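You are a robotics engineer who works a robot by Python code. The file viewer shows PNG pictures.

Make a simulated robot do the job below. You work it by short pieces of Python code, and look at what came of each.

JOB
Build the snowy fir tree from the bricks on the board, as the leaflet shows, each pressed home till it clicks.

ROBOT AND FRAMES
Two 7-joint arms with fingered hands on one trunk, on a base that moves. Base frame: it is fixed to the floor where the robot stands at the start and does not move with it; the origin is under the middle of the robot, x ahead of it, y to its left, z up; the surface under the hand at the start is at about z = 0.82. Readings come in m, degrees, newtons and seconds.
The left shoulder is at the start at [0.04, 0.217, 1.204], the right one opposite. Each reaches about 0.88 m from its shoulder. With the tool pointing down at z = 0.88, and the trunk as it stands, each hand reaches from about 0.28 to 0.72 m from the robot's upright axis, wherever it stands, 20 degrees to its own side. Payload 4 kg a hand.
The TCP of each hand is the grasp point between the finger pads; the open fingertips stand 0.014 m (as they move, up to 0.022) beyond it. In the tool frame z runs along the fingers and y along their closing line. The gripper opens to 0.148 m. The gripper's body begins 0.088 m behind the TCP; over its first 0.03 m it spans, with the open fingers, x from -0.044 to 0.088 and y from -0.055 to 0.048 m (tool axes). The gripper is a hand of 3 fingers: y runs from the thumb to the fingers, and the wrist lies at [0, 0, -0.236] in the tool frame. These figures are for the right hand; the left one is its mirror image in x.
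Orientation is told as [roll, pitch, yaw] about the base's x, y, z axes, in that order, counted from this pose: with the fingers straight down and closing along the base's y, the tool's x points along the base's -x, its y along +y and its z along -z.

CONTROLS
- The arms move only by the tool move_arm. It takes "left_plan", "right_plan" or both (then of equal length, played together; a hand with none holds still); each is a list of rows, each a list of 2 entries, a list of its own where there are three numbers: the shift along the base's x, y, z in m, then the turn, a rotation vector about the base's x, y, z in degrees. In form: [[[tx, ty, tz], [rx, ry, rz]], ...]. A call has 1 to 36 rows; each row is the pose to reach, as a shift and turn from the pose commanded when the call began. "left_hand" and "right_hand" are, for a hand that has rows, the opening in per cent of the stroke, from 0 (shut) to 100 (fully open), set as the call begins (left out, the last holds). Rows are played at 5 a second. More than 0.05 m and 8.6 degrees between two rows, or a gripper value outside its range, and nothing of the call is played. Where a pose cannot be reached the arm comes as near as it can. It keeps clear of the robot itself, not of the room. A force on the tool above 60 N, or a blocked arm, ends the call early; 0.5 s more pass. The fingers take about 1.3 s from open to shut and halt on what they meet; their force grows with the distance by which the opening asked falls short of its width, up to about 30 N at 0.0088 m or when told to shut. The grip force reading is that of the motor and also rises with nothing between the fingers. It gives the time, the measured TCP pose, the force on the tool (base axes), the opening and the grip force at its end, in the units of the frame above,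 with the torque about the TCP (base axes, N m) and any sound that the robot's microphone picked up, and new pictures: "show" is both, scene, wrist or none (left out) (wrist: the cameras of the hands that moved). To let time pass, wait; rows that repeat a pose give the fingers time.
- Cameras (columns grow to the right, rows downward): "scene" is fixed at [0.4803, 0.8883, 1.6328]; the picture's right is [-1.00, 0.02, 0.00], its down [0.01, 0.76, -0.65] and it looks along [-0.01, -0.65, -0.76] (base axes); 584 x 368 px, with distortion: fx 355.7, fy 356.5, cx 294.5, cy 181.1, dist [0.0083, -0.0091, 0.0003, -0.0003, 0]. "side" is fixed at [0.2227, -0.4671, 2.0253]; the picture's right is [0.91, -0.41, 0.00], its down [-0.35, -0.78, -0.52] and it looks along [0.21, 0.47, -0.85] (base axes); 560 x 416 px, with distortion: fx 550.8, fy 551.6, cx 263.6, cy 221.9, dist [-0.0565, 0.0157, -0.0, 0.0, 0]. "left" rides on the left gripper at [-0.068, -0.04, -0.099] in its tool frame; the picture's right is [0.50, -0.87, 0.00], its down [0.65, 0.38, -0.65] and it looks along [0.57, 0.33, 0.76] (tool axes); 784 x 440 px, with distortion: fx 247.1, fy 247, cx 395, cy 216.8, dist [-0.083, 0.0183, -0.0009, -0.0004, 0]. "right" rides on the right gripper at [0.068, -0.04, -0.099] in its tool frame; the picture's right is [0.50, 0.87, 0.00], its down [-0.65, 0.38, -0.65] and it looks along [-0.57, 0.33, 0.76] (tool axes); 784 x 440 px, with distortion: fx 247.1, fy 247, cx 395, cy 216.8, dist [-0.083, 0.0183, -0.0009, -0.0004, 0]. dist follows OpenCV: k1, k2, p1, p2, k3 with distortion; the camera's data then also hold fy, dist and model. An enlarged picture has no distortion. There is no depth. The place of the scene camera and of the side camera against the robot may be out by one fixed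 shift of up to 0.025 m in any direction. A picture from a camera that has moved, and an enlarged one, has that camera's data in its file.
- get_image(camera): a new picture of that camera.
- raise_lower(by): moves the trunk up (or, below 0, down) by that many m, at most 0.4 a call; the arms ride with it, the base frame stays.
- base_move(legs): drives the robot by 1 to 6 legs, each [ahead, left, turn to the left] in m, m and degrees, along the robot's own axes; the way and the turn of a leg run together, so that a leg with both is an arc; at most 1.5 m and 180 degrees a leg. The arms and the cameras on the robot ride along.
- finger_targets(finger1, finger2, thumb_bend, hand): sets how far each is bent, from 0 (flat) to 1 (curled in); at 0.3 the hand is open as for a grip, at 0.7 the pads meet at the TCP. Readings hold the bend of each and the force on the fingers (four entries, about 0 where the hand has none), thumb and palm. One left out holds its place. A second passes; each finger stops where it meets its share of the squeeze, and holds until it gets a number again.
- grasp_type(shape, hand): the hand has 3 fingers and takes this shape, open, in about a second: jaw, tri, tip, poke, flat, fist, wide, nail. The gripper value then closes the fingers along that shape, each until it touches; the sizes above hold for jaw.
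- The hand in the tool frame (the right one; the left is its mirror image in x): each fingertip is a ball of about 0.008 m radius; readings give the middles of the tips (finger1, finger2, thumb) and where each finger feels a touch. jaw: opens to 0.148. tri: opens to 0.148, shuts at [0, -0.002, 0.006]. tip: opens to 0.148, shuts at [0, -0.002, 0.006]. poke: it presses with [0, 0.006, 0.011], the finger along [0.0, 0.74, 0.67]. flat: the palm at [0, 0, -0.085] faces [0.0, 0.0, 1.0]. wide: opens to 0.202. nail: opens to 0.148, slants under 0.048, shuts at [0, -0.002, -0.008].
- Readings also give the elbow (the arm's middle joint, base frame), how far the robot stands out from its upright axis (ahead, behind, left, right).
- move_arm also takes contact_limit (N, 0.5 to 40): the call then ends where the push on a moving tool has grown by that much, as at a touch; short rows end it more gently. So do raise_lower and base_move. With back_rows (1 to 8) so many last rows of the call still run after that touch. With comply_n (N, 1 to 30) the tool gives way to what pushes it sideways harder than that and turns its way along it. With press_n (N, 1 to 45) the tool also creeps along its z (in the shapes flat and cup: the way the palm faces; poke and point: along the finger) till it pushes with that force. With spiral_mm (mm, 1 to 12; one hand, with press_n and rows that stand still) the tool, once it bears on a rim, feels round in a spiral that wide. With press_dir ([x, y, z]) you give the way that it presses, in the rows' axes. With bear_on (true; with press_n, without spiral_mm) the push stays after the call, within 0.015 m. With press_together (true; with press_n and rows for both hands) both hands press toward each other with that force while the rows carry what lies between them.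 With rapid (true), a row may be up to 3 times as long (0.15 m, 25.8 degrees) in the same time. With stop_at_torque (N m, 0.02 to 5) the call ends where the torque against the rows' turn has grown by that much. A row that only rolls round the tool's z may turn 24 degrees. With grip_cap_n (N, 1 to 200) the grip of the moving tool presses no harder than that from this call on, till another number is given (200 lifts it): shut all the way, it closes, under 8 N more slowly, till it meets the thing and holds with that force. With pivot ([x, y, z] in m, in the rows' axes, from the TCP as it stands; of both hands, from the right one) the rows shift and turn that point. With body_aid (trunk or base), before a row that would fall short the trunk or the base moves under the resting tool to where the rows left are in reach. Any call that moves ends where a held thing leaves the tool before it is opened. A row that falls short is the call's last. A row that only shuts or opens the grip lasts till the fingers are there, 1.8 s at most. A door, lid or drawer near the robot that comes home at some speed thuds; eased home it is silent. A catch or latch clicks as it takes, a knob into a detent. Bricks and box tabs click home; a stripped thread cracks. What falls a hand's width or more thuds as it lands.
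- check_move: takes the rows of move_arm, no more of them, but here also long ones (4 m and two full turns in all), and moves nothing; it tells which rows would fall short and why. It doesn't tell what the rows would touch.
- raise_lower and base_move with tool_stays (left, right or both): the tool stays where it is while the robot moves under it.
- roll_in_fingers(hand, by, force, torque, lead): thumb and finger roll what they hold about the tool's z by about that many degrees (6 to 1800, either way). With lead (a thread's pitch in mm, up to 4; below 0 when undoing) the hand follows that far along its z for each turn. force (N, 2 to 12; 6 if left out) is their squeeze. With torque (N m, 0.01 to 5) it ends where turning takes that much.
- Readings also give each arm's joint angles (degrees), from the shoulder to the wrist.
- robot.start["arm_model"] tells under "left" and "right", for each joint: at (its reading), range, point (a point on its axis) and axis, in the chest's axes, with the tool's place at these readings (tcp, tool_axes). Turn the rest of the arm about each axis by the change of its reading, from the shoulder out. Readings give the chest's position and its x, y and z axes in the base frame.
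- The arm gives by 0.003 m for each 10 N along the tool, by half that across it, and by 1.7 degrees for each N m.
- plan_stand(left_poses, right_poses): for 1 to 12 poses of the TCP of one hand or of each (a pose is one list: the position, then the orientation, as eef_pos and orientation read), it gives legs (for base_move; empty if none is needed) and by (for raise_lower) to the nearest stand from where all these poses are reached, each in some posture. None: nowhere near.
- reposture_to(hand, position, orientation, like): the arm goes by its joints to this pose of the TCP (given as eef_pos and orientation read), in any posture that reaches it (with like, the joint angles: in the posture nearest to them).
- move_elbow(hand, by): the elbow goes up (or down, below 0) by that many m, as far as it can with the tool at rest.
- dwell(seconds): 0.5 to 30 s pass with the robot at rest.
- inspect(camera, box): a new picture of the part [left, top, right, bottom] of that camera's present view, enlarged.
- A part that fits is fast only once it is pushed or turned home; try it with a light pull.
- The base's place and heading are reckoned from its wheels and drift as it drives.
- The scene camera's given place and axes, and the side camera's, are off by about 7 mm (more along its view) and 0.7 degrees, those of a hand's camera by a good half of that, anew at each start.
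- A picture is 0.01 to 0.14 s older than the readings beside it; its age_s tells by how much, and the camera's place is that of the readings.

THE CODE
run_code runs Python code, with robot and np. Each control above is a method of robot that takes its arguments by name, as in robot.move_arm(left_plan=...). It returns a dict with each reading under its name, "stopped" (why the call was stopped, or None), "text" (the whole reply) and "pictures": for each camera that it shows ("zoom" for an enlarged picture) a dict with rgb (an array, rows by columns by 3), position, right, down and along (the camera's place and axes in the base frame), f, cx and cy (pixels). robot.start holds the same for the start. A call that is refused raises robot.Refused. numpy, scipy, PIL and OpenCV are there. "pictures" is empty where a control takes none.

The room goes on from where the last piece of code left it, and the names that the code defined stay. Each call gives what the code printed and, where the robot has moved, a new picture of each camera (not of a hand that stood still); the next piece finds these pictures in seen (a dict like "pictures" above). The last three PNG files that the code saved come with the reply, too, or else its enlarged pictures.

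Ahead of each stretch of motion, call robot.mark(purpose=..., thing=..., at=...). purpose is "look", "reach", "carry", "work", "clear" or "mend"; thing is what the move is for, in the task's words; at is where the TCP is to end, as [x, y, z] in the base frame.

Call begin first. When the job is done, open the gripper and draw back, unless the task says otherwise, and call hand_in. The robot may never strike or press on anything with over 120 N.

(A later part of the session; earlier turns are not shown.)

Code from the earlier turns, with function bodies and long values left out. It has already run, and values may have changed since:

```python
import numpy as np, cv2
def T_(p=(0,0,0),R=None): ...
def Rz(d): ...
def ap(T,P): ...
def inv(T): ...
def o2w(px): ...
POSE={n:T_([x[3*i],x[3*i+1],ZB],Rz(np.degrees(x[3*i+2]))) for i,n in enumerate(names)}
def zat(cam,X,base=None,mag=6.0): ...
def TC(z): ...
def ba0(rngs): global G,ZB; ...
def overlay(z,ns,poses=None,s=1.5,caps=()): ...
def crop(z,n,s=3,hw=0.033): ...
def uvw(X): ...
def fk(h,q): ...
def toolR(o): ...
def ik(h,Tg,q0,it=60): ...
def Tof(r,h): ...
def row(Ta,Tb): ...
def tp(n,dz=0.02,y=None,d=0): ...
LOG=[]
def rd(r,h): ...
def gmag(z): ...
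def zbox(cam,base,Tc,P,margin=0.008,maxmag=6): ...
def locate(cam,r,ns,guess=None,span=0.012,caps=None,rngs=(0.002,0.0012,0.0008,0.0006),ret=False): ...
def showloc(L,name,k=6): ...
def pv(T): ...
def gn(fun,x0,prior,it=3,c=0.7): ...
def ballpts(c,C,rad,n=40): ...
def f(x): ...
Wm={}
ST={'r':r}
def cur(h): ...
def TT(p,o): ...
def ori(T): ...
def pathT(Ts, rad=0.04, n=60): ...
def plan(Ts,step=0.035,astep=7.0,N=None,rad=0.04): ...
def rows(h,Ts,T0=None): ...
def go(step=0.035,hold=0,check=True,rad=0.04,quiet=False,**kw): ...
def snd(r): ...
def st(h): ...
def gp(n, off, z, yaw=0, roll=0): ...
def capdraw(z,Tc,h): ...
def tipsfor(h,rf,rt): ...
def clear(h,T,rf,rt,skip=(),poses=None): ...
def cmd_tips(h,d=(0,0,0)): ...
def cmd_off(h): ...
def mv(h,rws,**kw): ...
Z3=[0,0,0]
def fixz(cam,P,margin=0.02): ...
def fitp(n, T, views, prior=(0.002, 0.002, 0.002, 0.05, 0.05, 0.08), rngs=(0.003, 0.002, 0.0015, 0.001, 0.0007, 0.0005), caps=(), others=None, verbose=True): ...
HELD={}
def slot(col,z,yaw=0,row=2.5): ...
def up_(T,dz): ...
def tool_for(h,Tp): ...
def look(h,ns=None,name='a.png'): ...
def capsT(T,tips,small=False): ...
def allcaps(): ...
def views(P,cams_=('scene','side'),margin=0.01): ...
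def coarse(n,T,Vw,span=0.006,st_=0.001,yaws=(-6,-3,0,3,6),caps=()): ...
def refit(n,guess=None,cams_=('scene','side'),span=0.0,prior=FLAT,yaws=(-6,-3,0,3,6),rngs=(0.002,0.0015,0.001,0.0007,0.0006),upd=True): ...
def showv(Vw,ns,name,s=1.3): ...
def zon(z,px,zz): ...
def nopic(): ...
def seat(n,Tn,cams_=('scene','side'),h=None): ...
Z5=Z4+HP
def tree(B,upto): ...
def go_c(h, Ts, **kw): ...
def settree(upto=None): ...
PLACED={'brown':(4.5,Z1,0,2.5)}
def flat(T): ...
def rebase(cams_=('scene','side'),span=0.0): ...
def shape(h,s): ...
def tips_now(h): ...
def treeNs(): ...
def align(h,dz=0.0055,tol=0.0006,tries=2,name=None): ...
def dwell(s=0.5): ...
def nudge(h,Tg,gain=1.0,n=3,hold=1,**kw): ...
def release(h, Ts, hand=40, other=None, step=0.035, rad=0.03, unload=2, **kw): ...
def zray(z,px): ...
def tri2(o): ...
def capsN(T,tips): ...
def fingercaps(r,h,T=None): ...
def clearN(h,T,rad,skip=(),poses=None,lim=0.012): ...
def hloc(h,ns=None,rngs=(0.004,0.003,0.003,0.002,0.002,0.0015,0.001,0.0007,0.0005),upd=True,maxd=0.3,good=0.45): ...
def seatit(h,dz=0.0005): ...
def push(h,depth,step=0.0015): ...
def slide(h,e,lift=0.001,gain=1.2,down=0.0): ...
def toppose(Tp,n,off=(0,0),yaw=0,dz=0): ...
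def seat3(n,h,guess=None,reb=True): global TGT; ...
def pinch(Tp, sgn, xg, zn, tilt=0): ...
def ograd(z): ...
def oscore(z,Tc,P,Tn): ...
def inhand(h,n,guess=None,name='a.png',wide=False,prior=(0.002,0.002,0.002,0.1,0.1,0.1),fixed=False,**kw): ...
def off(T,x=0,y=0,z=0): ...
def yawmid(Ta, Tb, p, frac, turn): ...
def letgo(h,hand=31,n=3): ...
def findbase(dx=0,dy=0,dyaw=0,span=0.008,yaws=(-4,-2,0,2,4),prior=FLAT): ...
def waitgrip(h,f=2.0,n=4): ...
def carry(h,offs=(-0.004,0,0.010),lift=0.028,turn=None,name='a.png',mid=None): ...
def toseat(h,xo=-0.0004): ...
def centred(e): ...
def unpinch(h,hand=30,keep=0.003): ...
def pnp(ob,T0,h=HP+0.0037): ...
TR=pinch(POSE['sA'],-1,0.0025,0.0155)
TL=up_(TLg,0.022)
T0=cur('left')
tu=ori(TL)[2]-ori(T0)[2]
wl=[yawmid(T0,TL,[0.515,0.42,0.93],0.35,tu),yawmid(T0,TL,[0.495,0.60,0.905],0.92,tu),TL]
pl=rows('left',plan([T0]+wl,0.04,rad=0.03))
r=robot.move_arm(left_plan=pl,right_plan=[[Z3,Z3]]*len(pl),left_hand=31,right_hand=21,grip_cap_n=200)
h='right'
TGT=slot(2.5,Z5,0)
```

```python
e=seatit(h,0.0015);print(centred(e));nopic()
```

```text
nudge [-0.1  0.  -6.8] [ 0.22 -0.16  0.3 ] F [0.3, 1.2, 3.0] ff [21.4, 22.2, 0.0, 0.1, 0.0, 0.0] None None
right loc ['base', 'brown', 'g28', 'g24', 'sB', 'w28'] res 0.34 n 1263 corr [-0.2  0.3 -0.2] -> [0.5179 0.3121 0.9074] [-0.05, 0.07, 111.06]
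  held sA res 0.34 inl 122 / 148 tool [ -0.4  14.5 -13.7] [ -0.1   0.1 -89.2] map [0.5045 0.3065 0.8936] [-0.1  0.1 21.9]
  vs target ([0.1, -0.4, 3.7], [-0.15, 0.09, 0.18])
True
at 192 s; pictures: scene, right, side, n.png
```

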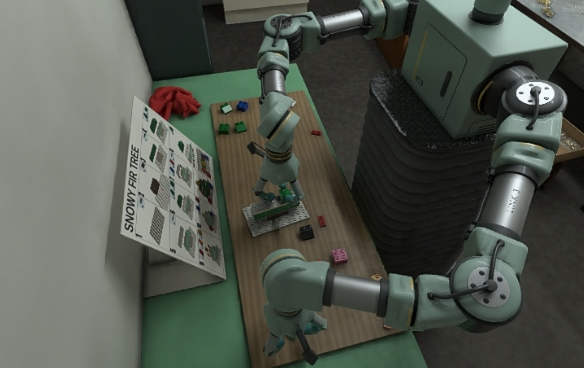

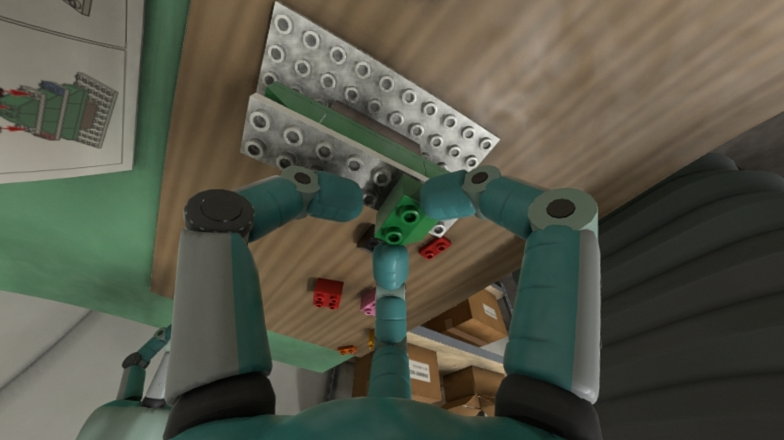

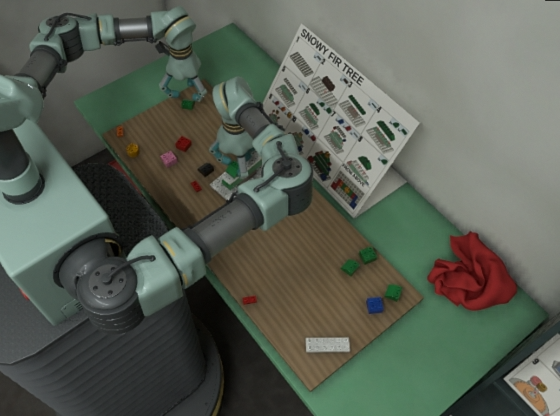

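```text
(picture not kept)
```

```python
robot.mark(purpose='work',thing='green slope brick',at=list(map(float,tool_for(h,TGT)[:3,3])))
hd=push(h,0.012);print(hd)
L,e=look(h,treeNs(),name='a.png')
```

```text
right t 194.3 map [0.517  0.3124 0.9024] [1.5000e-01 7.0000e-02 1.1096e+02] F [-1.0, -2.0, 19.2] M [-0.1, 0.25, -0.01] w 0.0329 gf 0.1 stop None
  bend [0.66, 0.66, 0.55] tips [[21.5, 12.2, -9.1], [-22.3, 12.4, -9.6], [-0.1, -24.1, -7.9]] ff [30.6, 30.3, 0.1, 0.0, 0.1, 0.0] q [87.0, 4.0, -98.0, 83.0, -122.0, 98.0, 43.0]
  >> right_touch [[0.0159, 0.0126, -0.0018], [-0.0152, 0.0144, -0.0009], None]
  >> heard click
click
right loc ['base', 'brown', 'g28', 'g24', 'sB', 'w28'] res 0.3 n 1258 corr [0.4 0.1 0.4] -> [0.5175 0.3124 0.9028] [0.17, 0.05, 111.0]
  held sA res 0.31 inl 126 / 145 tool [ -1.   14.2 -12.5] [ -0.2  -0.1 -89.3] map [0.5046 0.3064 0.8903] [-0.2  0.1 21.7]
  vs target ([0.2, -0.5, 0.4], [-0.22, 0.07, 0.07])
at 194 s; pictures: scene, right, side, a.png
```

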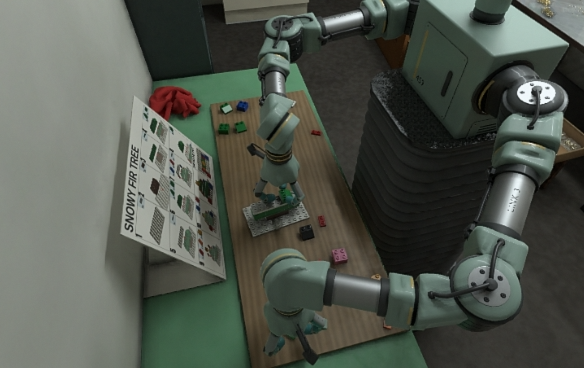

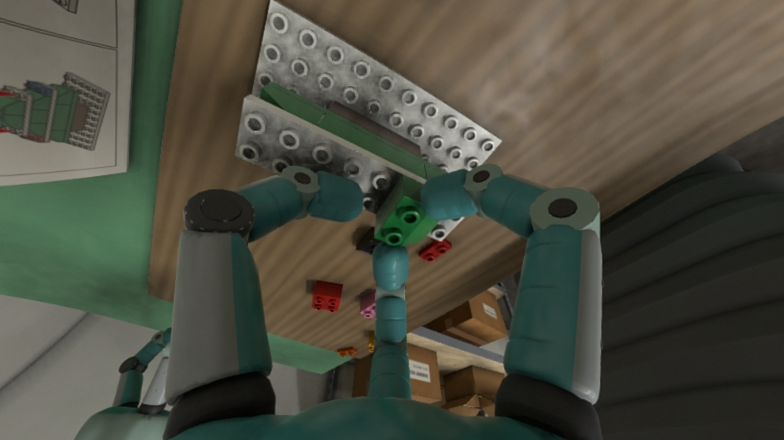

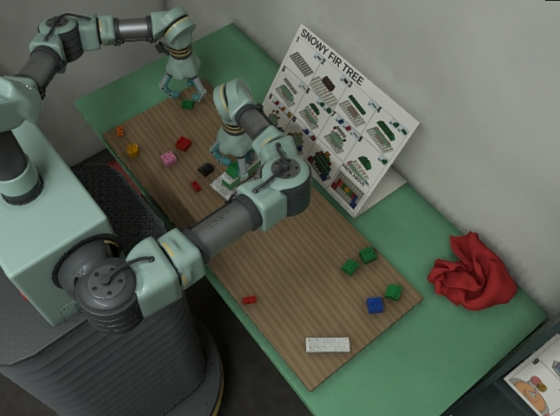

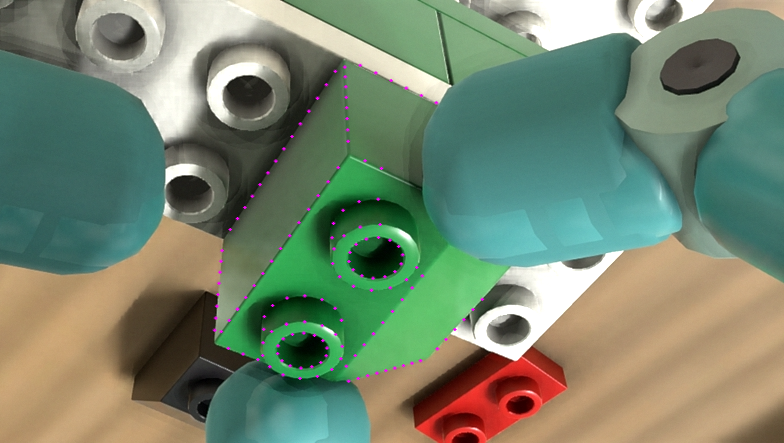

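```python
PLACED['sA']=(2.5,Z5,0,2.5);settree()
robot.mark(purpose='clear',thing='green slope brick',at=list(map(float,cur(h)[:3,3])))
r=unpinch(h,hand=31);print(r[h+'_finger forces'],r[h+'_width'])
rebase();hloc(h,treeNs());print(cmd_off(h).mean(0))
print('tips in piece',(ap(inv(POSE['sA']),ap(cur(h),np.array(ST['r'][h+'_fingertips'])))*1e3).round(1))
for sg in (-1,1):
  for yw in (0,90):
    T=pinch(POSE['g22']@T_([0,0,0],Rz(yw)),sg,0,0.0155);print(sg,yw,ori(T),clearN(h,T,0.031,['g22']))
nopic()
```

```text
cmd off [ 1.3  0.1 -9.8] rows 17
right t 198.0 map [0.5178 0.3128 0.8988] [7.00e-02 5.00e-02 1.11e+02] F [0.0, 0.3, -0.6] M [-0.02, 0.05, -0.02] w 0.0459 gf 0.0 stop None
  bend [0.63, 0.63, 0.5] tips [[24.4, 15.4, -9.2], [-24.8, 14.8, -8.3], [-0.1, -31.2, -6.9]] ff [0.1, 0.0, 0.1, 0.1, 0.1, 0.0] q [87.0, 4.0, -98.0, 84.0, -123.0, 98.0, 44.0]
[0.1, 0.0, 0.1, 0.1, 0.1, 0.0] 0.0459
base fit res 0.61 n 1080 d [-1.2 -1.  -0. ] [-0.  -0.  -0.3] sd [0.08 0.07 0.  ]
    [0.5333 0.3173 0.8324] [-0.   -0.   21.33]
right loc ['base', 'brown', 'g28', 'g24', 'sB', 'w28', 'sA'] res 0.34 n 1401 corr [ 2.6 -0.3  0.5] -> [0.5204 0.3125 0.8992] [-0.02, 0.19, 111.08]
[0.83333333 0.         1.46666667]
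tips in piece [[  2.8 -24.1  18.5]
 [  3.6  25.1  17.5]
 [ 49.5   0.2  16.2]]
-1 0 [ 0.    0.   88.26] []
-1 90 [  0.    -0.   178.26] [('sC', -8.1, 4)]
1 0 [ -0.    -0.   -91.74] [('sC', -4.4, 6)]
1 90 [-0.    0.   -1.74] [('sC', -3.4, 1), ('sD', 11.5, 7)]
at 198 s; pictures: scene, right, side, n.png
```

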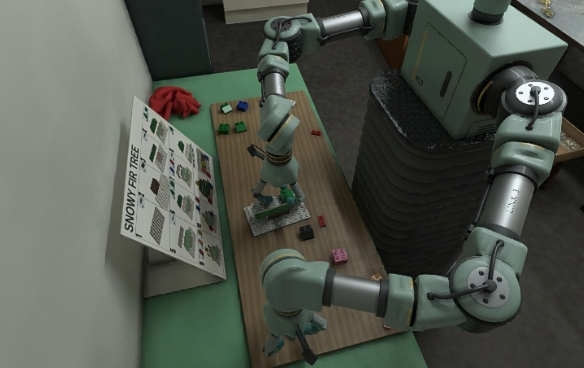

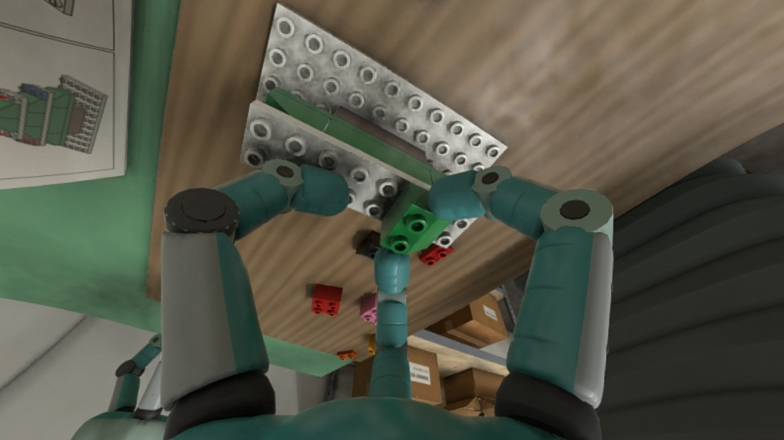

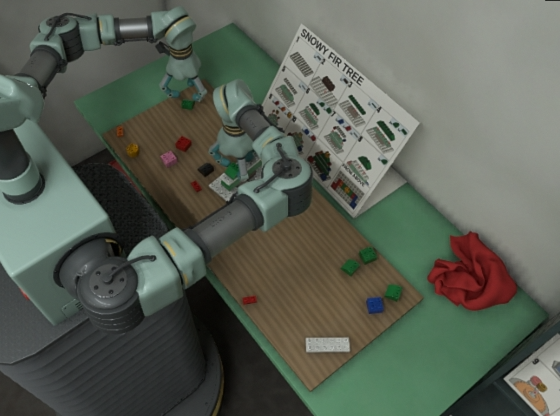

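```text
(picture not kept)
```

```python
Vw=findbase(span=0.005,yaws=(-2,-1,0,1,2));hloc(h,treeNs())
print('tips in piece',(ap(inv(POSE['sA']),ap(cur(h),np.array(ST['r'][h+'_fingertips'])))*1e3).round(1))
def travel(h,Tg,rise=0.03,zc=None,turn=None,hov=0.022):
    # waypoints: straight up, across, down to a hover over Tg
    T0=cur(h);Th=up_(Tg,hov);turn=turn if turn is not None else (ori(Th)[2]-ori(T0)[2]+180)%360-180
    z0=T0[2,3]+rise;d=Th[:2,3]-T0[:2,3];zc=zc or z0
    ws=[up_(T0,rise),yawmid(T0,Th,[*(T0[:2,3]+0.35*d),zc],0.4,turn),yawmid(T0,Th,[*(T0[:2,3]+0.9*d),Th[2,3]+0.02],0.93,turn),Th]
    return ws
def pathclear(h,ws,rad=0.031,skip=(),step=0.02):
    for T in plan([cur(h)]+ws,step,rad=0.02):
        c=clearN(h,T,rad,skip)
        if c: print('  ',T[:3,3].round(3),round(ori(T)[2]),c)
TG=pinch(POSE['g22'],-1,0.0,0.0155)
ws=travel(h,TG,rise=0.03);pathclear(h,ws)
showv(Vw,treeNs(),'a.png')
```

```text
base fit res 0.19 n 1264 d [-0.2 -0.1 -0. ] [-0. -0.  0.] sd [0.07 0.07 0.  ]
    [0.5313 0.3164 0.8324] [-0.   -0.   21.34]
right loc ['base', 'brown', 'g28', 'g24', 'sB', 'w28', 'sA'] res 0.33 n 1407 corr [-2.  -0.9 -0. ] -> [0.5184 0.3116 0.8992] [-0.04, 0.22, 111.08]
tips in piece [[  2.7 -24.1  18.5]
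 [  3.6  25.1  17.4]
 [ 49.5   0.2  16.2]]
   [0.518 0.312 0.91 ] 111 [('sA', 5.7, 0)]
at 198 s; pictures: a.png
```

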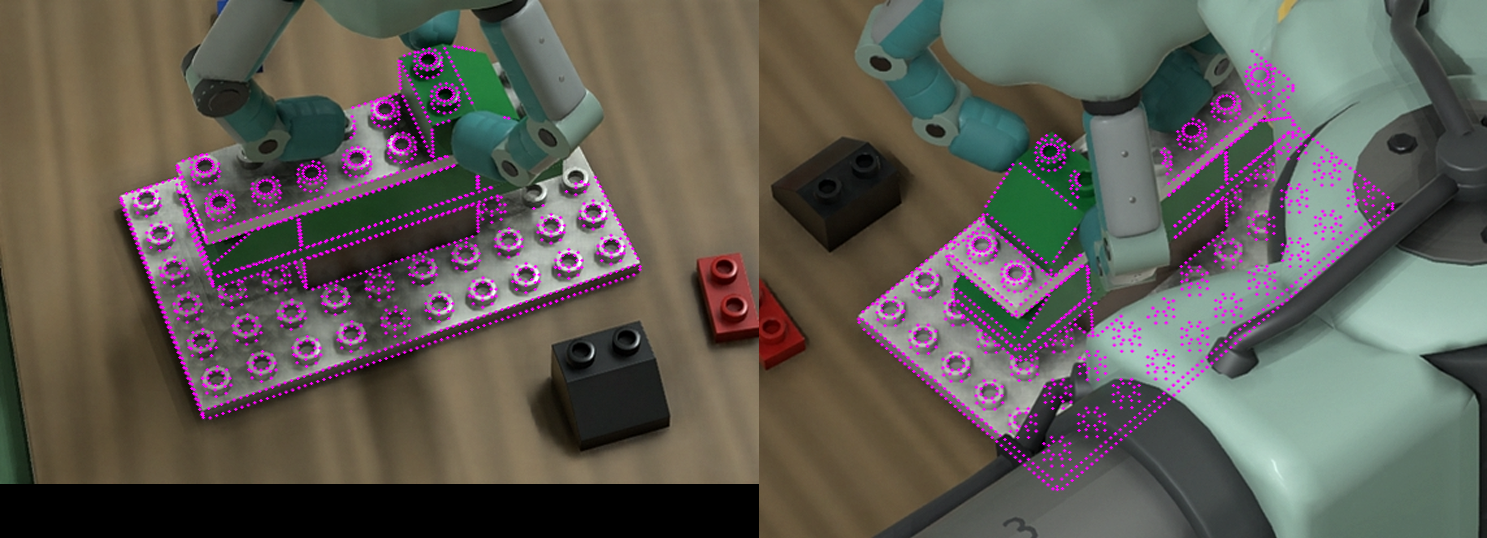

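```python
robot.mark(purpose='reach',thing='green 2x2 brick',at=list(map(float,TG[:3,3])))
r=go(right=ws,rad=0.02,step=0.04)
rebase()
hloc(h,['g22','sC','sD','b22','b12']);refit('g22',cams_=('scene','side','right'));refit('sC',cams_=('scene','side','right'))
hloc(h,['g22','sC','sD','b22','b12'])
TG=pinch(POSE['g22'],-1,0.0,0.0155);print(pv(inv(TG)@cur(h)));nopic()
```

```text
right t 201.8 map [ 0.7291 -0.0214  0.8713] [-0.28 -0.   88.48] F [-0.4, 0.0, -0.2] M [0.0, -0.04, -0.01] w 0.047 gf 0.1 stop None
  bend [0.62, 0.62, 0.5] tips [[27.2, 14.7, -8.4], [-25.8, 14.8, -7.2], [-0.1, -31.2, -6.9]] ff [0.1, 0.1, 0.0, 0.0, 0.0, 0.1] q [85.0, 38.0, -100.0, 64.0, -115.0, 90.0, 16.0]
  err ([1.1, -0.2, 2.4], [-0.0, -0.28, 0.22])
base fit res 0.19 n 1736 d [ 0. -0. -0.] [ 0. -0.  0.] sd [0.05 0.06 0.  ]
    [0.5313 0.3163 0.8324] [ 0.   -0.   21.37]
right loc ['g22', 'sC', 'b22'] res 0.6 n 510 corr [-1.4  0.2 -2.1] -> [ 0.7277 -0.0212  0.8692] [-0.32, -0.04, 88.59]
g22 fit res 0.4 n 320 d [ 0. -0. -0.] [-0.  -0.  -0.1] sd [0.05 0.05 0.  ]
    [ 0.7143 -0.0208  0.8324] [-0.   -0.   -1.85]
sC fit res 0.35 n 343 d [ 0. -0. -0.] [ 0.  -0.   0.2] sd [0.06 0.07 0.  ]
    [ 0.6602 -0.0295  0.8324] [  0.    -0.   -65.86]
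right loc ['g22', 'sC', 'b22'] res 0.54 n 515 corr [ 0. -0.  0.] -> [ 0.7277 -0.0212  0.8692] [-0.31, -0.07, 88.58]
([0.0, 0.3, -22.3], [0.31, -0.07, -0.43])
at 202 s; pictures: scene, right, side, n.png
```

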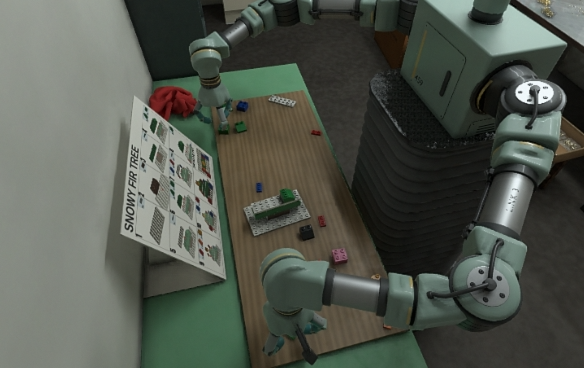

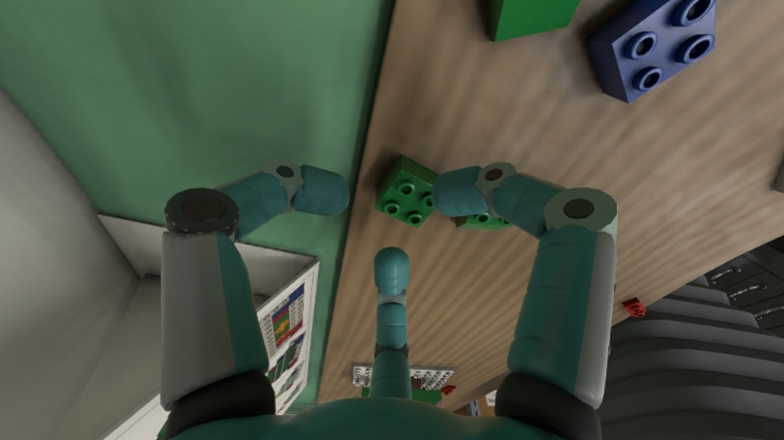

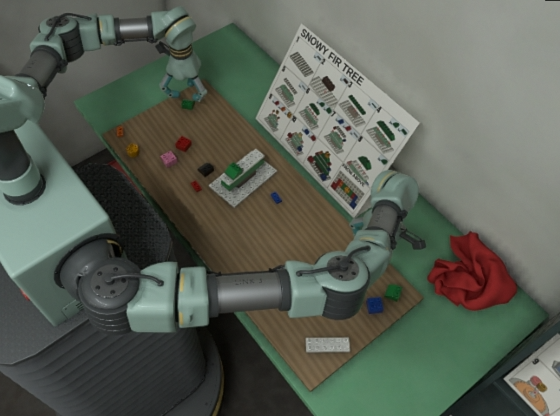

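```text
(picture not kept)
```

```python
hloc('left',['sF','r22','pink','yel','o12','black']);refit('sF',cams_=('scene','side','left'));hloc('left',['sF','yel'])
TLg=pinch(POSE['sF'],+1,0.0025,0.0155)
r=go(right=[up_(TG,0.008),TG],left=[up_(TLg,0.008),TLg],step=0.007,rad=0.004,hold=1)
def tipsin(h,n): print('tips in',n,(ap(inv(POSE[n]),ap(cur(h),np.array(ST['r'][h+'_fingertips'])))*1e3).round(1).tolist())
hloc('right',['g22','sC','sD','b22']);tipsin('right','g22')
hloc('left',['sF','yel']);tipsin('left','sF');nopic()
```

```text
left loc ['sF', 'yel'] res 0.39 n 352 corr [ 0.  -1.  -1.2] -> [0.4974 0.6341 0.8696] [-0.14, 0.08, 144.13]
sF fit res 0.31 n 359 d [ 0.  0. -0.] [-0.   0.  -0.2] sd [0.05 0.06 0.  ]
    [0.4913 0.6237 0.8324] [  -0.      0.   -126.27]
left loc ['sF', 'yel'] res 0.37 n 350 corr [0.  0.  0.1] -> [0.4974 0.6341 0.8697] [-0.16, 0.09, 144.14]
left t 203.6 map [0.4993 0.6337 0.8473] [-6.0000e-02 -1.0000e-02  1.4334e+02] F [0.2, -1.0, 0.1] M [-0.01, 0.01, 0.0] w 0.0478 gf 0.1 stop None
  bend [0.62, 0.61, 0.5] tips [[-25.4, 16.2, -8.6], [28.0, 16.4, -7.6], [0.8, -30.9, -7.7]] ff [0.0, 0.0, 0.0, 0.0, 0.0, 0.0] q [70.0, 49.0, -78.0, 78.0, -134.0, 101.0, 36.0]
  err ([1.4, 0.9, 0.4], [0.05, -0.02, -0.39])
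right t 203.6 map [ 0.727  -0.0204  0.8458] [1.900e-01 3.000e-02 8.828e+01] F [-0.1, 0.5, -0.1] M [0.02, -0.03, 0.0] w 0.047 gf 0.1 stop None
  bend [0.62, 0.62, 0.5] tips [[27.2, 14.7, -8.4], [-25.8, 14.8, -7.2], [-0.1, -31.2, -6.9]] ff [0.0, 0.0, 0.0, 0.0, 0.1, 0.0] q [82.0, 37.0, -100.0, 62.0, -115.0, 88.0, 16.0]
  err ([-1.0, 0.9, -1.1], [-0.03, 0.19, 0.13])
right loc ['g22', 'sC'] res 0.44 n 327 corr [ 1.1 -1.7  0.7] -> [ 0.7281 -0.0221  0.8465] [0.27, 0.04, 88.15]
tips in g22 [[-0.8, -28.1, 22.6], [-0.9, 24.9, 21.4], [45.1, -0.8, 20.9]]
left loc ['sF', 'yel'] res 0.46 n 308 corr [-1.6 -0.7 -0. ] -> [0.4977 0.633  0.8473] [-0.09, -0.01, 143.61]
tips in sF [[4.9, -25.8, 23.5], [5.2, 27.6, 22.5], [-42.2, 0.5, 22.7]]
at 204 s; pictures: scene, right, left, side, n.png
```

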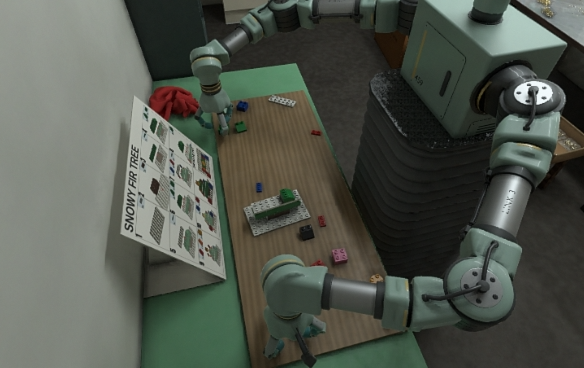

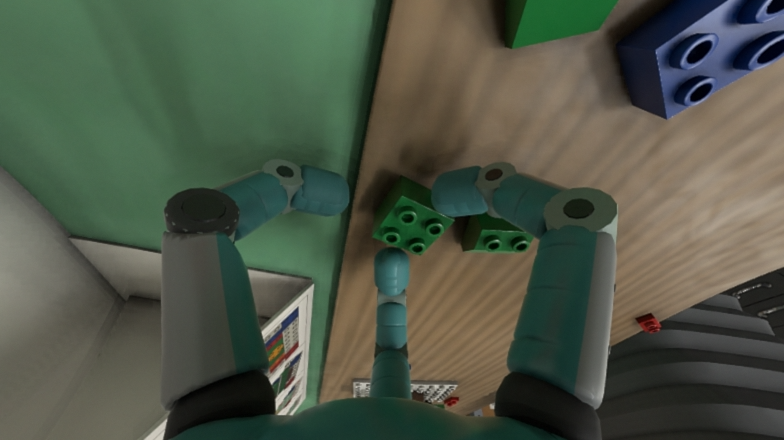

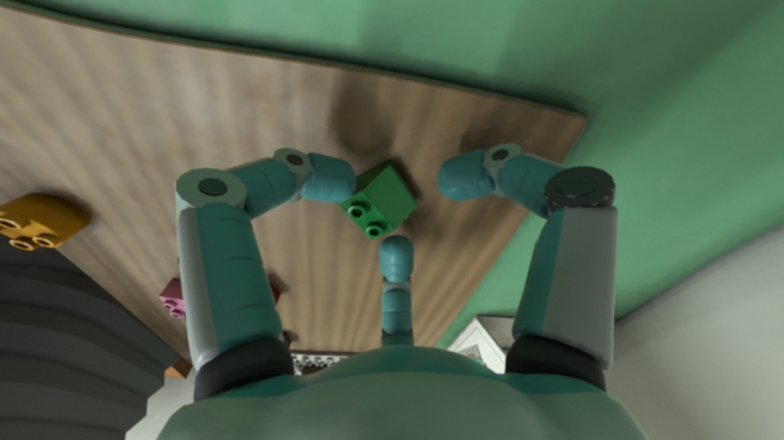

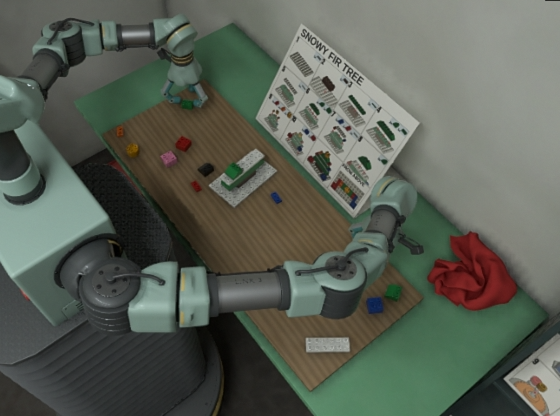

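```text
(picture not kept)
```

```python
h='right'
def closeon(h,n,hand=21,rows_=6,dy=None,dz=0.0,dx=0.0,**kw):
    tp=ap(inv(POSE[n]),ap(cur(h),np.array(ST['r'][h+'_fingertips'])));mid=(tp[0]+tp[1])/2
    ax=(tp[0]-tp[1]);ax[2]=0;ax/=np.linalg.norm(ax);m=np.array([mid[0],mid[1],0])
    d=POSE[n][:3,:3]@(-(m@ax)*ax+[dx,0,dz]);d=inv(Wm[h])[:3,:3]@d;print('shift',(d*1e3).round(1))
    return mv(h,[(d,Z3)]*rows_,hand=hand,**kw)
r=closeon(h,'g22',rows_=7)
hloc(h,['sC','sD','b22'],upd=False)
im=inhand(h,'g22',POSE['g22'],name='a.png')
```

```text
shift [0.1 1.6 0. ]
right t 205.5 map [ 0.7283 -0.0207  0.8465] [2.700e-01 4.000e-02 8.815e+01] F [1.3, 1.2, 2.1] M [0.0, 0.03, 0.03] w 0.033 gf 0.1 stop None
  bend [0.64, 0.64, 0.55] tips [[21.0, 14.4, -7.5], [-22.2, 14.6, -6.4], [-0.5, -24.1, -8.0]] ff [2.9, 3.2, 0.0, 0.0, 0.0, 0.0] q [82.0, 36.0, -100.0, 61.0, -115.0, 89.0, 16.0]
  >> right_touch [[0.0159, 0.0172, 0.0001], [-0.0156, 0.0161, 0.0003], None]
right loc ['sC'] res 0.53 n 89 corr [-0.5  1.8  0.5] -> [ 0.7278 -0.0189  0.847 ] [0.28, 0.05, 88.17]
  held g22 res 0.39 inl 159 / 195 tool [ -0.1  14.9 -15.1] [ -0.2  -0.5 -90. ] map [ 0.7134 -0.0203  0.8314] [-0.2 -0.2 -1.8]
at 206 s; pictures: scene, right, side, a.png
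```

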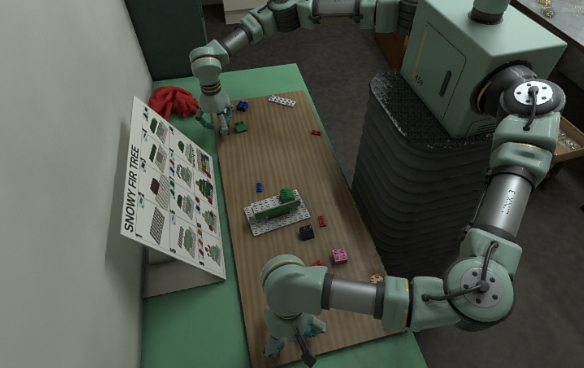

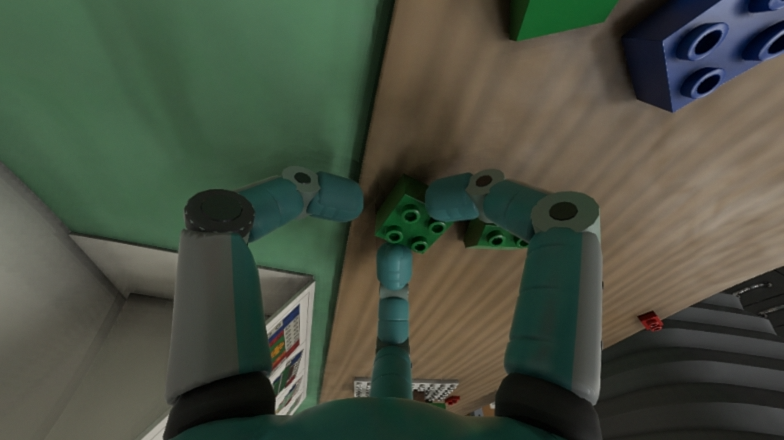

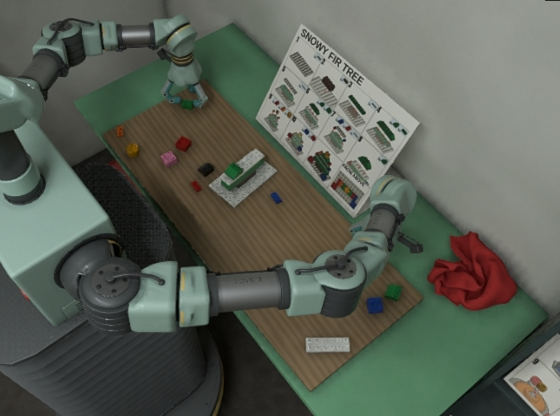

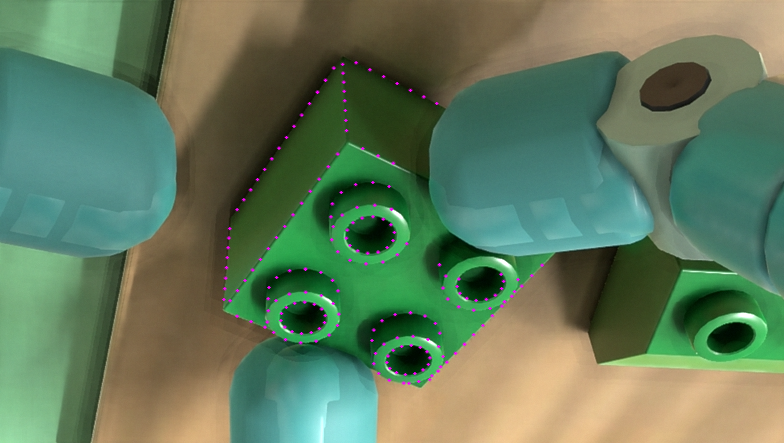

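```python
TGT=slot(4.5,Z5,0)
robot.mark(purpose='carry',thing='green 2x2 brick',at=list(map(float,tool_for(h,TGT)[:3,3])))
L,e=carry(h,offs=(0.004,0,0.010),lift=0.022)
```

```text
at seat [  0.46  -0.16 111.33] [('w28', 11.4, 6), ('sA', 11.2, 0)]
right t 210.3 map [0.5495 0.3228 0.9145] [  0.19  -0.15 111.15] F [0.0, -0.3, -0.4] M [0.0, 0.04, -0.03] w 0.032 gf 0.1 stop None
  bend [0.65, 0.65, 0.55] tips [[21.4, 12.3, -8.5], [-22.2, 12.3, -8.3], [-0.5, -24.1, -8.0]] ff [12.7, 12.8, 0.0, 0.0, 0.0, 0.1] q [89.0, 2.0, -99.0, 74.0, -118.0, 97.0, 36.0]
  err ([0.5, -0.5, -0.4], [0.09, -0.26, -0.17])
  >> right_touch [[0.0165, 0.014, -0.0004], [-0.0159, 0.0138, 0.0001], None]
right loc ['base', 'brown', 'g28', 'g24', 'sB', 'w28', 'sA'] res 0.37 n 1236 corr [-0.3  1.7 -0.1] -> [0.5493 0.3245 0.9144] [0.22, -0.15, 111.1]
  held g22 res 0.32 inl 170 / 196 tool [ -0.5  11.6 -14.2] [  0.    0.  -89.3] map [0.5385 0.3199 0.9002] [ 0.2  0.3 21.8]
  vs target ([8.0, 0.7, 10.3], [0.17, 0.27, 0.39])
at 210 s; pictures: scene, right, side, a.png
```

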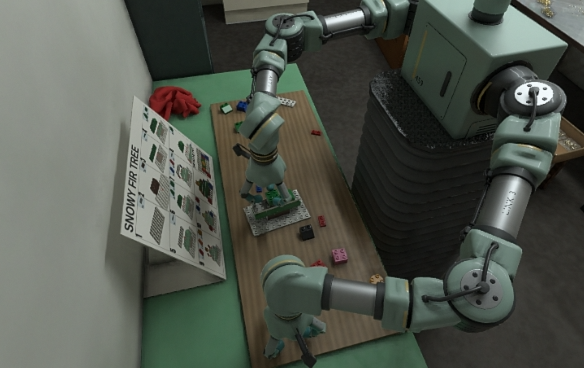

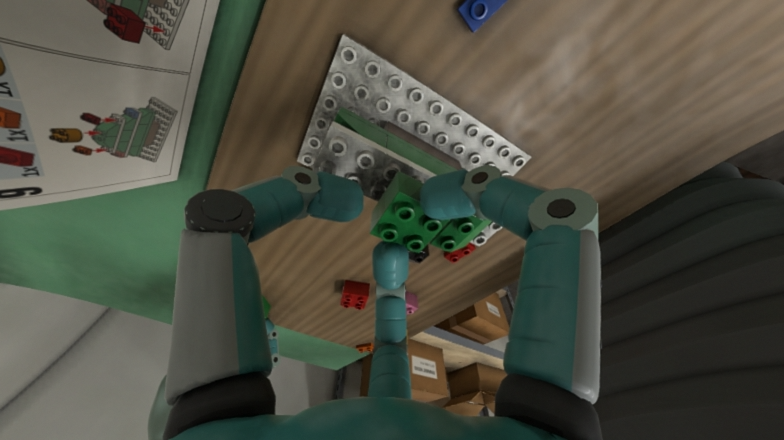

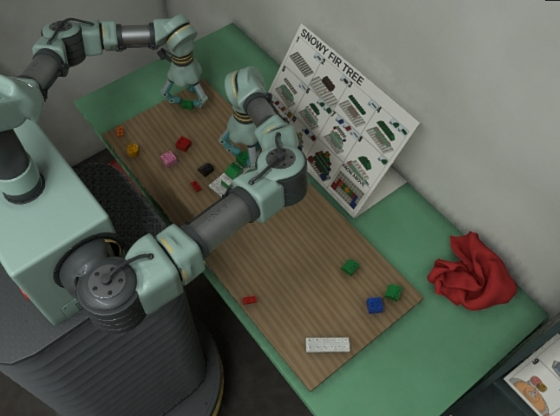

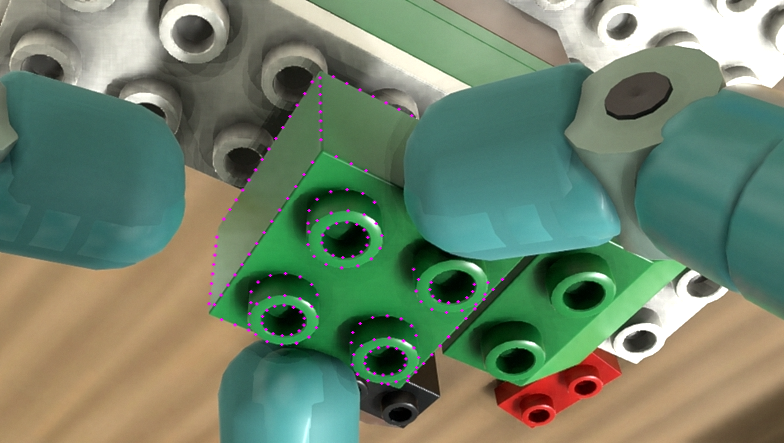

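```python
e=toseat(h,xo=0.0005);print(centred(e));nopic()
```

```text
nudge [-6.8 -3.4 -4.4] [-0.06 -0.31 -0.39] F [-0.3, 1.0, 0.4] ff [15.5, 15.8, 0.0, 0.1, 0.1, 0.0] None None
right loc ['base', 'brown', 'g28', 'g24', 'sB', 'w28', 'sA'] res 0.37 n 1234 corr [-0.9  0.4  0.3] -> [0.5422 0.3212 0.9113] [0.31, -0.08, 110.66]
  held g22 res 0.3 inl 169 / 196 tool [ -0.6  11.7 -14.1] [ -0.3   0.1 -88.7] map [0.5313 0.3165 0.8973] [-0.2  0.4 21.9]
  vs target ([0.1, 0.2, 7.3], [-0.21, 0.38, 0.58])
nudge [-0.  -0.4 -5.8] [ 0.33 -0.28 -0.58] F [-0.6, -1.1, 4.7] ff [20.6, 19.6, 0.0, 0.0, 0.0, 0.0] None None
right loc ['base', 'brown', 'g28', 'g24', 'sB', 'w28', 'sA'] res 0.38 n 1206 corr [1.  0.  0.2] -> [0.5423 0.3205 0.9072] [-0.22, -0.35, 109.98]
  held g22 res 0.27 inl 173 / 199 tool [ -0.5  11.7 -13.8] [ -0.7   0.2 -88.4] map [0.5315 0.3161 0.8934] [-0.3  0.  21.5]
  vs target ([0.1, -0.2, 3.4], [-0.32, 0.01, 0.18])
True
at 213 s; pictures: scene, right, side, n.png
```

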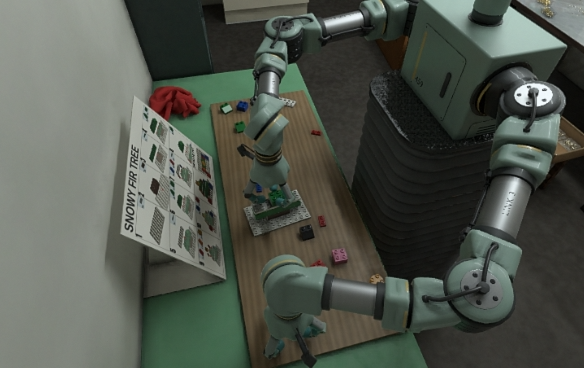

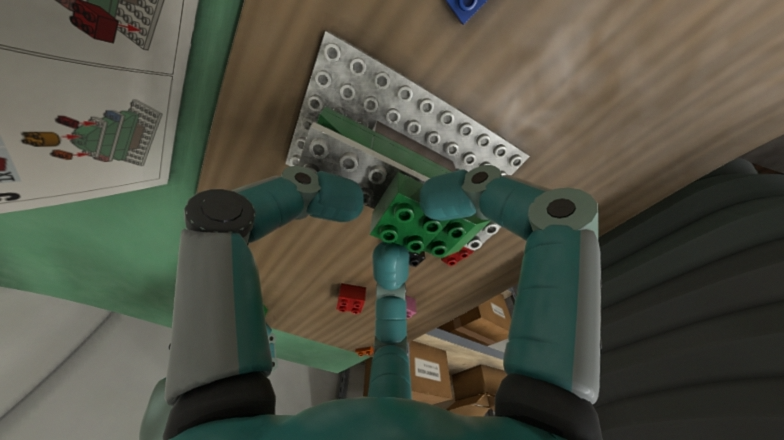

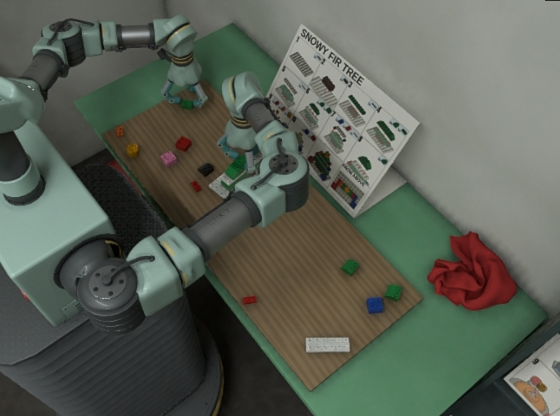

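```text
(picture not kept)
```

```python
robot.mark(purpose='work',thing='green 2x2 brick',at=list(map(float,tool_for(h,TGT)[:3,3])))
hd=push(h,0.011);print(hd)
L,e=look(h,treeNs(),name=None);nopic()
```

```text
right t 215.2 map [0.5426 0.3211 0.903 ] [ -0.22  -0.55 110.28] F [-0.9, -1.0, 17.1] M [-0.05, 0.24, 0.01] w 0.0327 gf 0.0 stop None
  bend [0.66, 0.66, 0.55] tips [[21.4, 12.3, -8.5], [-22.2, 12.3, -8.3], [-0.5, -24.1, -8.0]] ff [27.6, 26.7, 0.1, 0.1, 0.0, 0.0] q [87.0, 3.0, -98.0, 77.0, -120.0, 97.0, 39.0]
  >> right_touch [[0.0166, 0.0131, -0.0012], [-0.0156, 0.0145, -0.0012], None]
  >> heard click
click
right loc ['base', 'brown', 'g28', 'g24', 'sB', 'w28', 'sA'] res 0.39 n 1199 corr [-0.5 -0.7  0.2] -> [0.5421 0.3204 0.9032] [-0.18, -0.53, 110.09]
  held g22 res 0.26 inl 171 / 201 tool [ -0.6  11.4 -13. ] [ -0.7   0.3 -88.6] map [0.5315 0.3161 0.8901] [-0.2  0.1 21.5]
  vs target ([0.1, -0.3, 0.2], [-0.18, 0.14, 0.15])
at 215 s; pictures: scene, right, side, n.png
```

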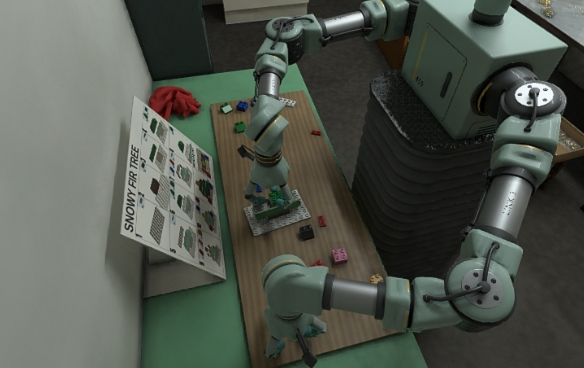

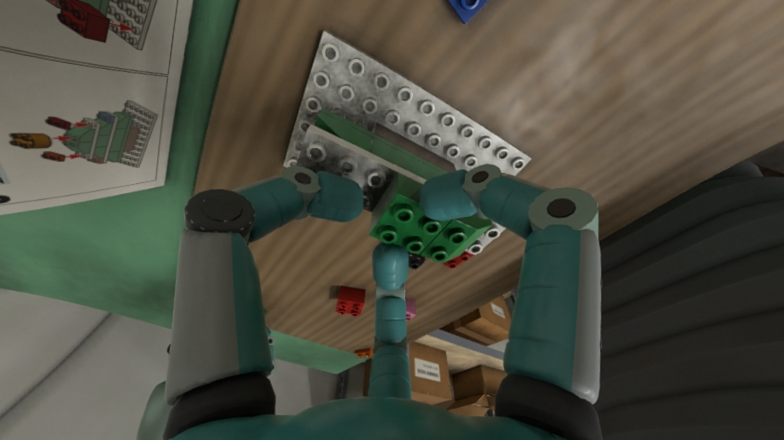

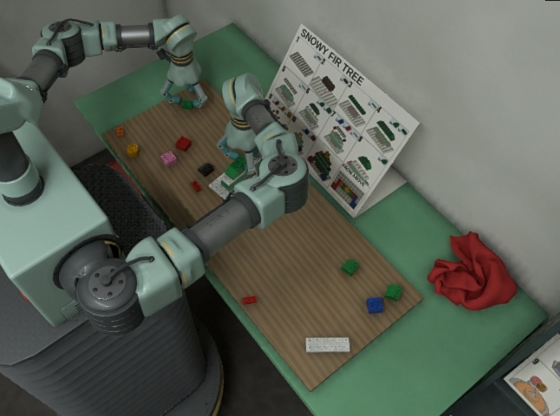

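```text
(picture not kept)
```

```python
PLACED['g22']=(4.5,Z5,0,2.5);settree()
def centre_shift(h,n,dx=0,dz=0):
    tp=ap(inv(POSE[n]),ap(cur(h),np.array(ST['r'][h+'_fingertips'])));mid=(tp[0]+tp[1])/2
    ax=(tp[0]-tp[1]);ax[2]=0;ax/=np.linalg.norm(ax);m=np.array([mid[0],mid[1],0])
    d=POSE[n][:3,:3]@(-(m@ax)*ax+[dx,0,dz]);return inv(Wm[h])[:3,:3]@d
def unpinch2(h,hand=31,keep=0.004,other=None):
    # other=(hand, rows or function of N, opening)
    o=cmd_off(h).mean(0)/1000;HELD.pop(h,None);f=max(ST['r'][h+'_finger forces'][:2])
    d=np.array([0,0,max(0,-o[2]-keep)]);n=int(np.clip(np.ceil(f/8/0.2)-3,3,20));print('cmd off',(o*1e3).round(1),'rows',n)
    P={h+'_plan':[[list(map(float,d*min(1,(i+1)/3))),Z3] for i in range(n)],h+'_hand':hand}
    if other:
        h2,fn,op=other;P[h2+'_plan']=[[list(map(float,a)),list(map(float,b))] for a,b in fn(n)]
        if op is not None: P[h2+'_hand']=op
    r=robot.move_arm(**P);ST['r']=r;LOG.append(r);st(h);snd(r)
    if other: st(other[0])
    for i in range(4):
        if max(r[h+'_finger forces'])<0.4: break
        r=dwell(0.6);print('  wait',r[h+'_finger forces'],r[h+'_width'])
    return r
hloc('left',['sF','yel']);dL=centre_shift('left','sF');print(dL)
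robot.mark(purpose='clear',thing='green 2x2 brick',at=list(map(float,cur(h)[:3,3])))
r=unpinch2('right',31,keep=0.005,other=('left',lambda n:[(dL,Z3)]*n,21))
Vw=findbase(span=0.005,yaws=(-2,-1,0,1,2));hloc('right',treeNs());tipsin('right','g22')
im=inhand('left','sF',POSE['sF'],name='a.png')
```

```text
left loc ['sF', 'yel'] res 0.46 n 324 corr [ 2.2  0.5 -0.3] -> [0.4965 0.6333 0.8473] [-0.12, 0.01, 143.62]
[ 1.05102407e-04 -7.92360664e-05 -2.55386427e-07]
cmd off [ 0.3 -0.4 -9. ] rows 15
right t 218.8 map [0.5415 0.32   0.8973] [ -0.28  -0.23 109.89] F [0.8, -0.3, 0.0] M [-0.03, -0.03, 0.02] w 0.0473 gf 0.0 stop None
  bend [0.62, 0.62, 0.5] tips [[26.7, 15.8, -7.9], [-25.5, 15.1, -7.8], [0.6, -30.7, -8.7]] ff [0.1, 0.0, 0.1, 0.0, 0.0, 0.0] q [87.0, 3.0, -98.0, 77.0, -121.0, 97.0, 40.0]
  >> left_touch [[-0.016, 0.0142, -0.0012], [0.0159, 0.013, -0.001], None]
left t 218.8 map [0.499  0.6334 0.8473] [-2.0000e-02  1.0000e-02  1.4362e+02] F [0.0, -1.3, 1.0] M [-0.06, 0.01, 0.03] w 0.0321 gf 0.1 stop None
  bend [0.65, 0.65, 0.55] tips [[-21.9, 11.7, -6.8], [21.6, 12.5, -7.1], [-0.1, -23.9, -8.3]] ff [6.6, 7.6, 0.0, 0.0, 0.0, 0.0] q [70.0, 49.0, -78.0, 78.0, -134.0, 101.0, 36.0]
base fit res 0.24 n 1264 d [ 0.  -0.2 -0. ] [-0. -0.  0.] sd [0.07 0.07 0.  ]
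    [0.5283 0.316  0.8324] [-0.   -0.   21.38]
right loc ['base', 'brown', 'g28', 'g24', 'sB', 'w28', 'sA', 'g22'] res 0.41 n 1387 corr [0.1 0.7 0.9] -> [0.5416 0.3207 0.8982] [-0.31, -0.29, 110.09]
tips in g22 [[-2.3, -26.8, 15.9], [-0.4, 25.3, 16.1], [44.8, -1.8, 17.1]]
  held sF res 0.48 inl 99 / 132 tool [  0.2   5.4 -12.8] [ 0.2  9.8 91.3] map [0.4956 0.6291 0.8345] [   0.2    9.8 -125. ]
at 219 s; pictures: scene, right, left, side, a.png
```

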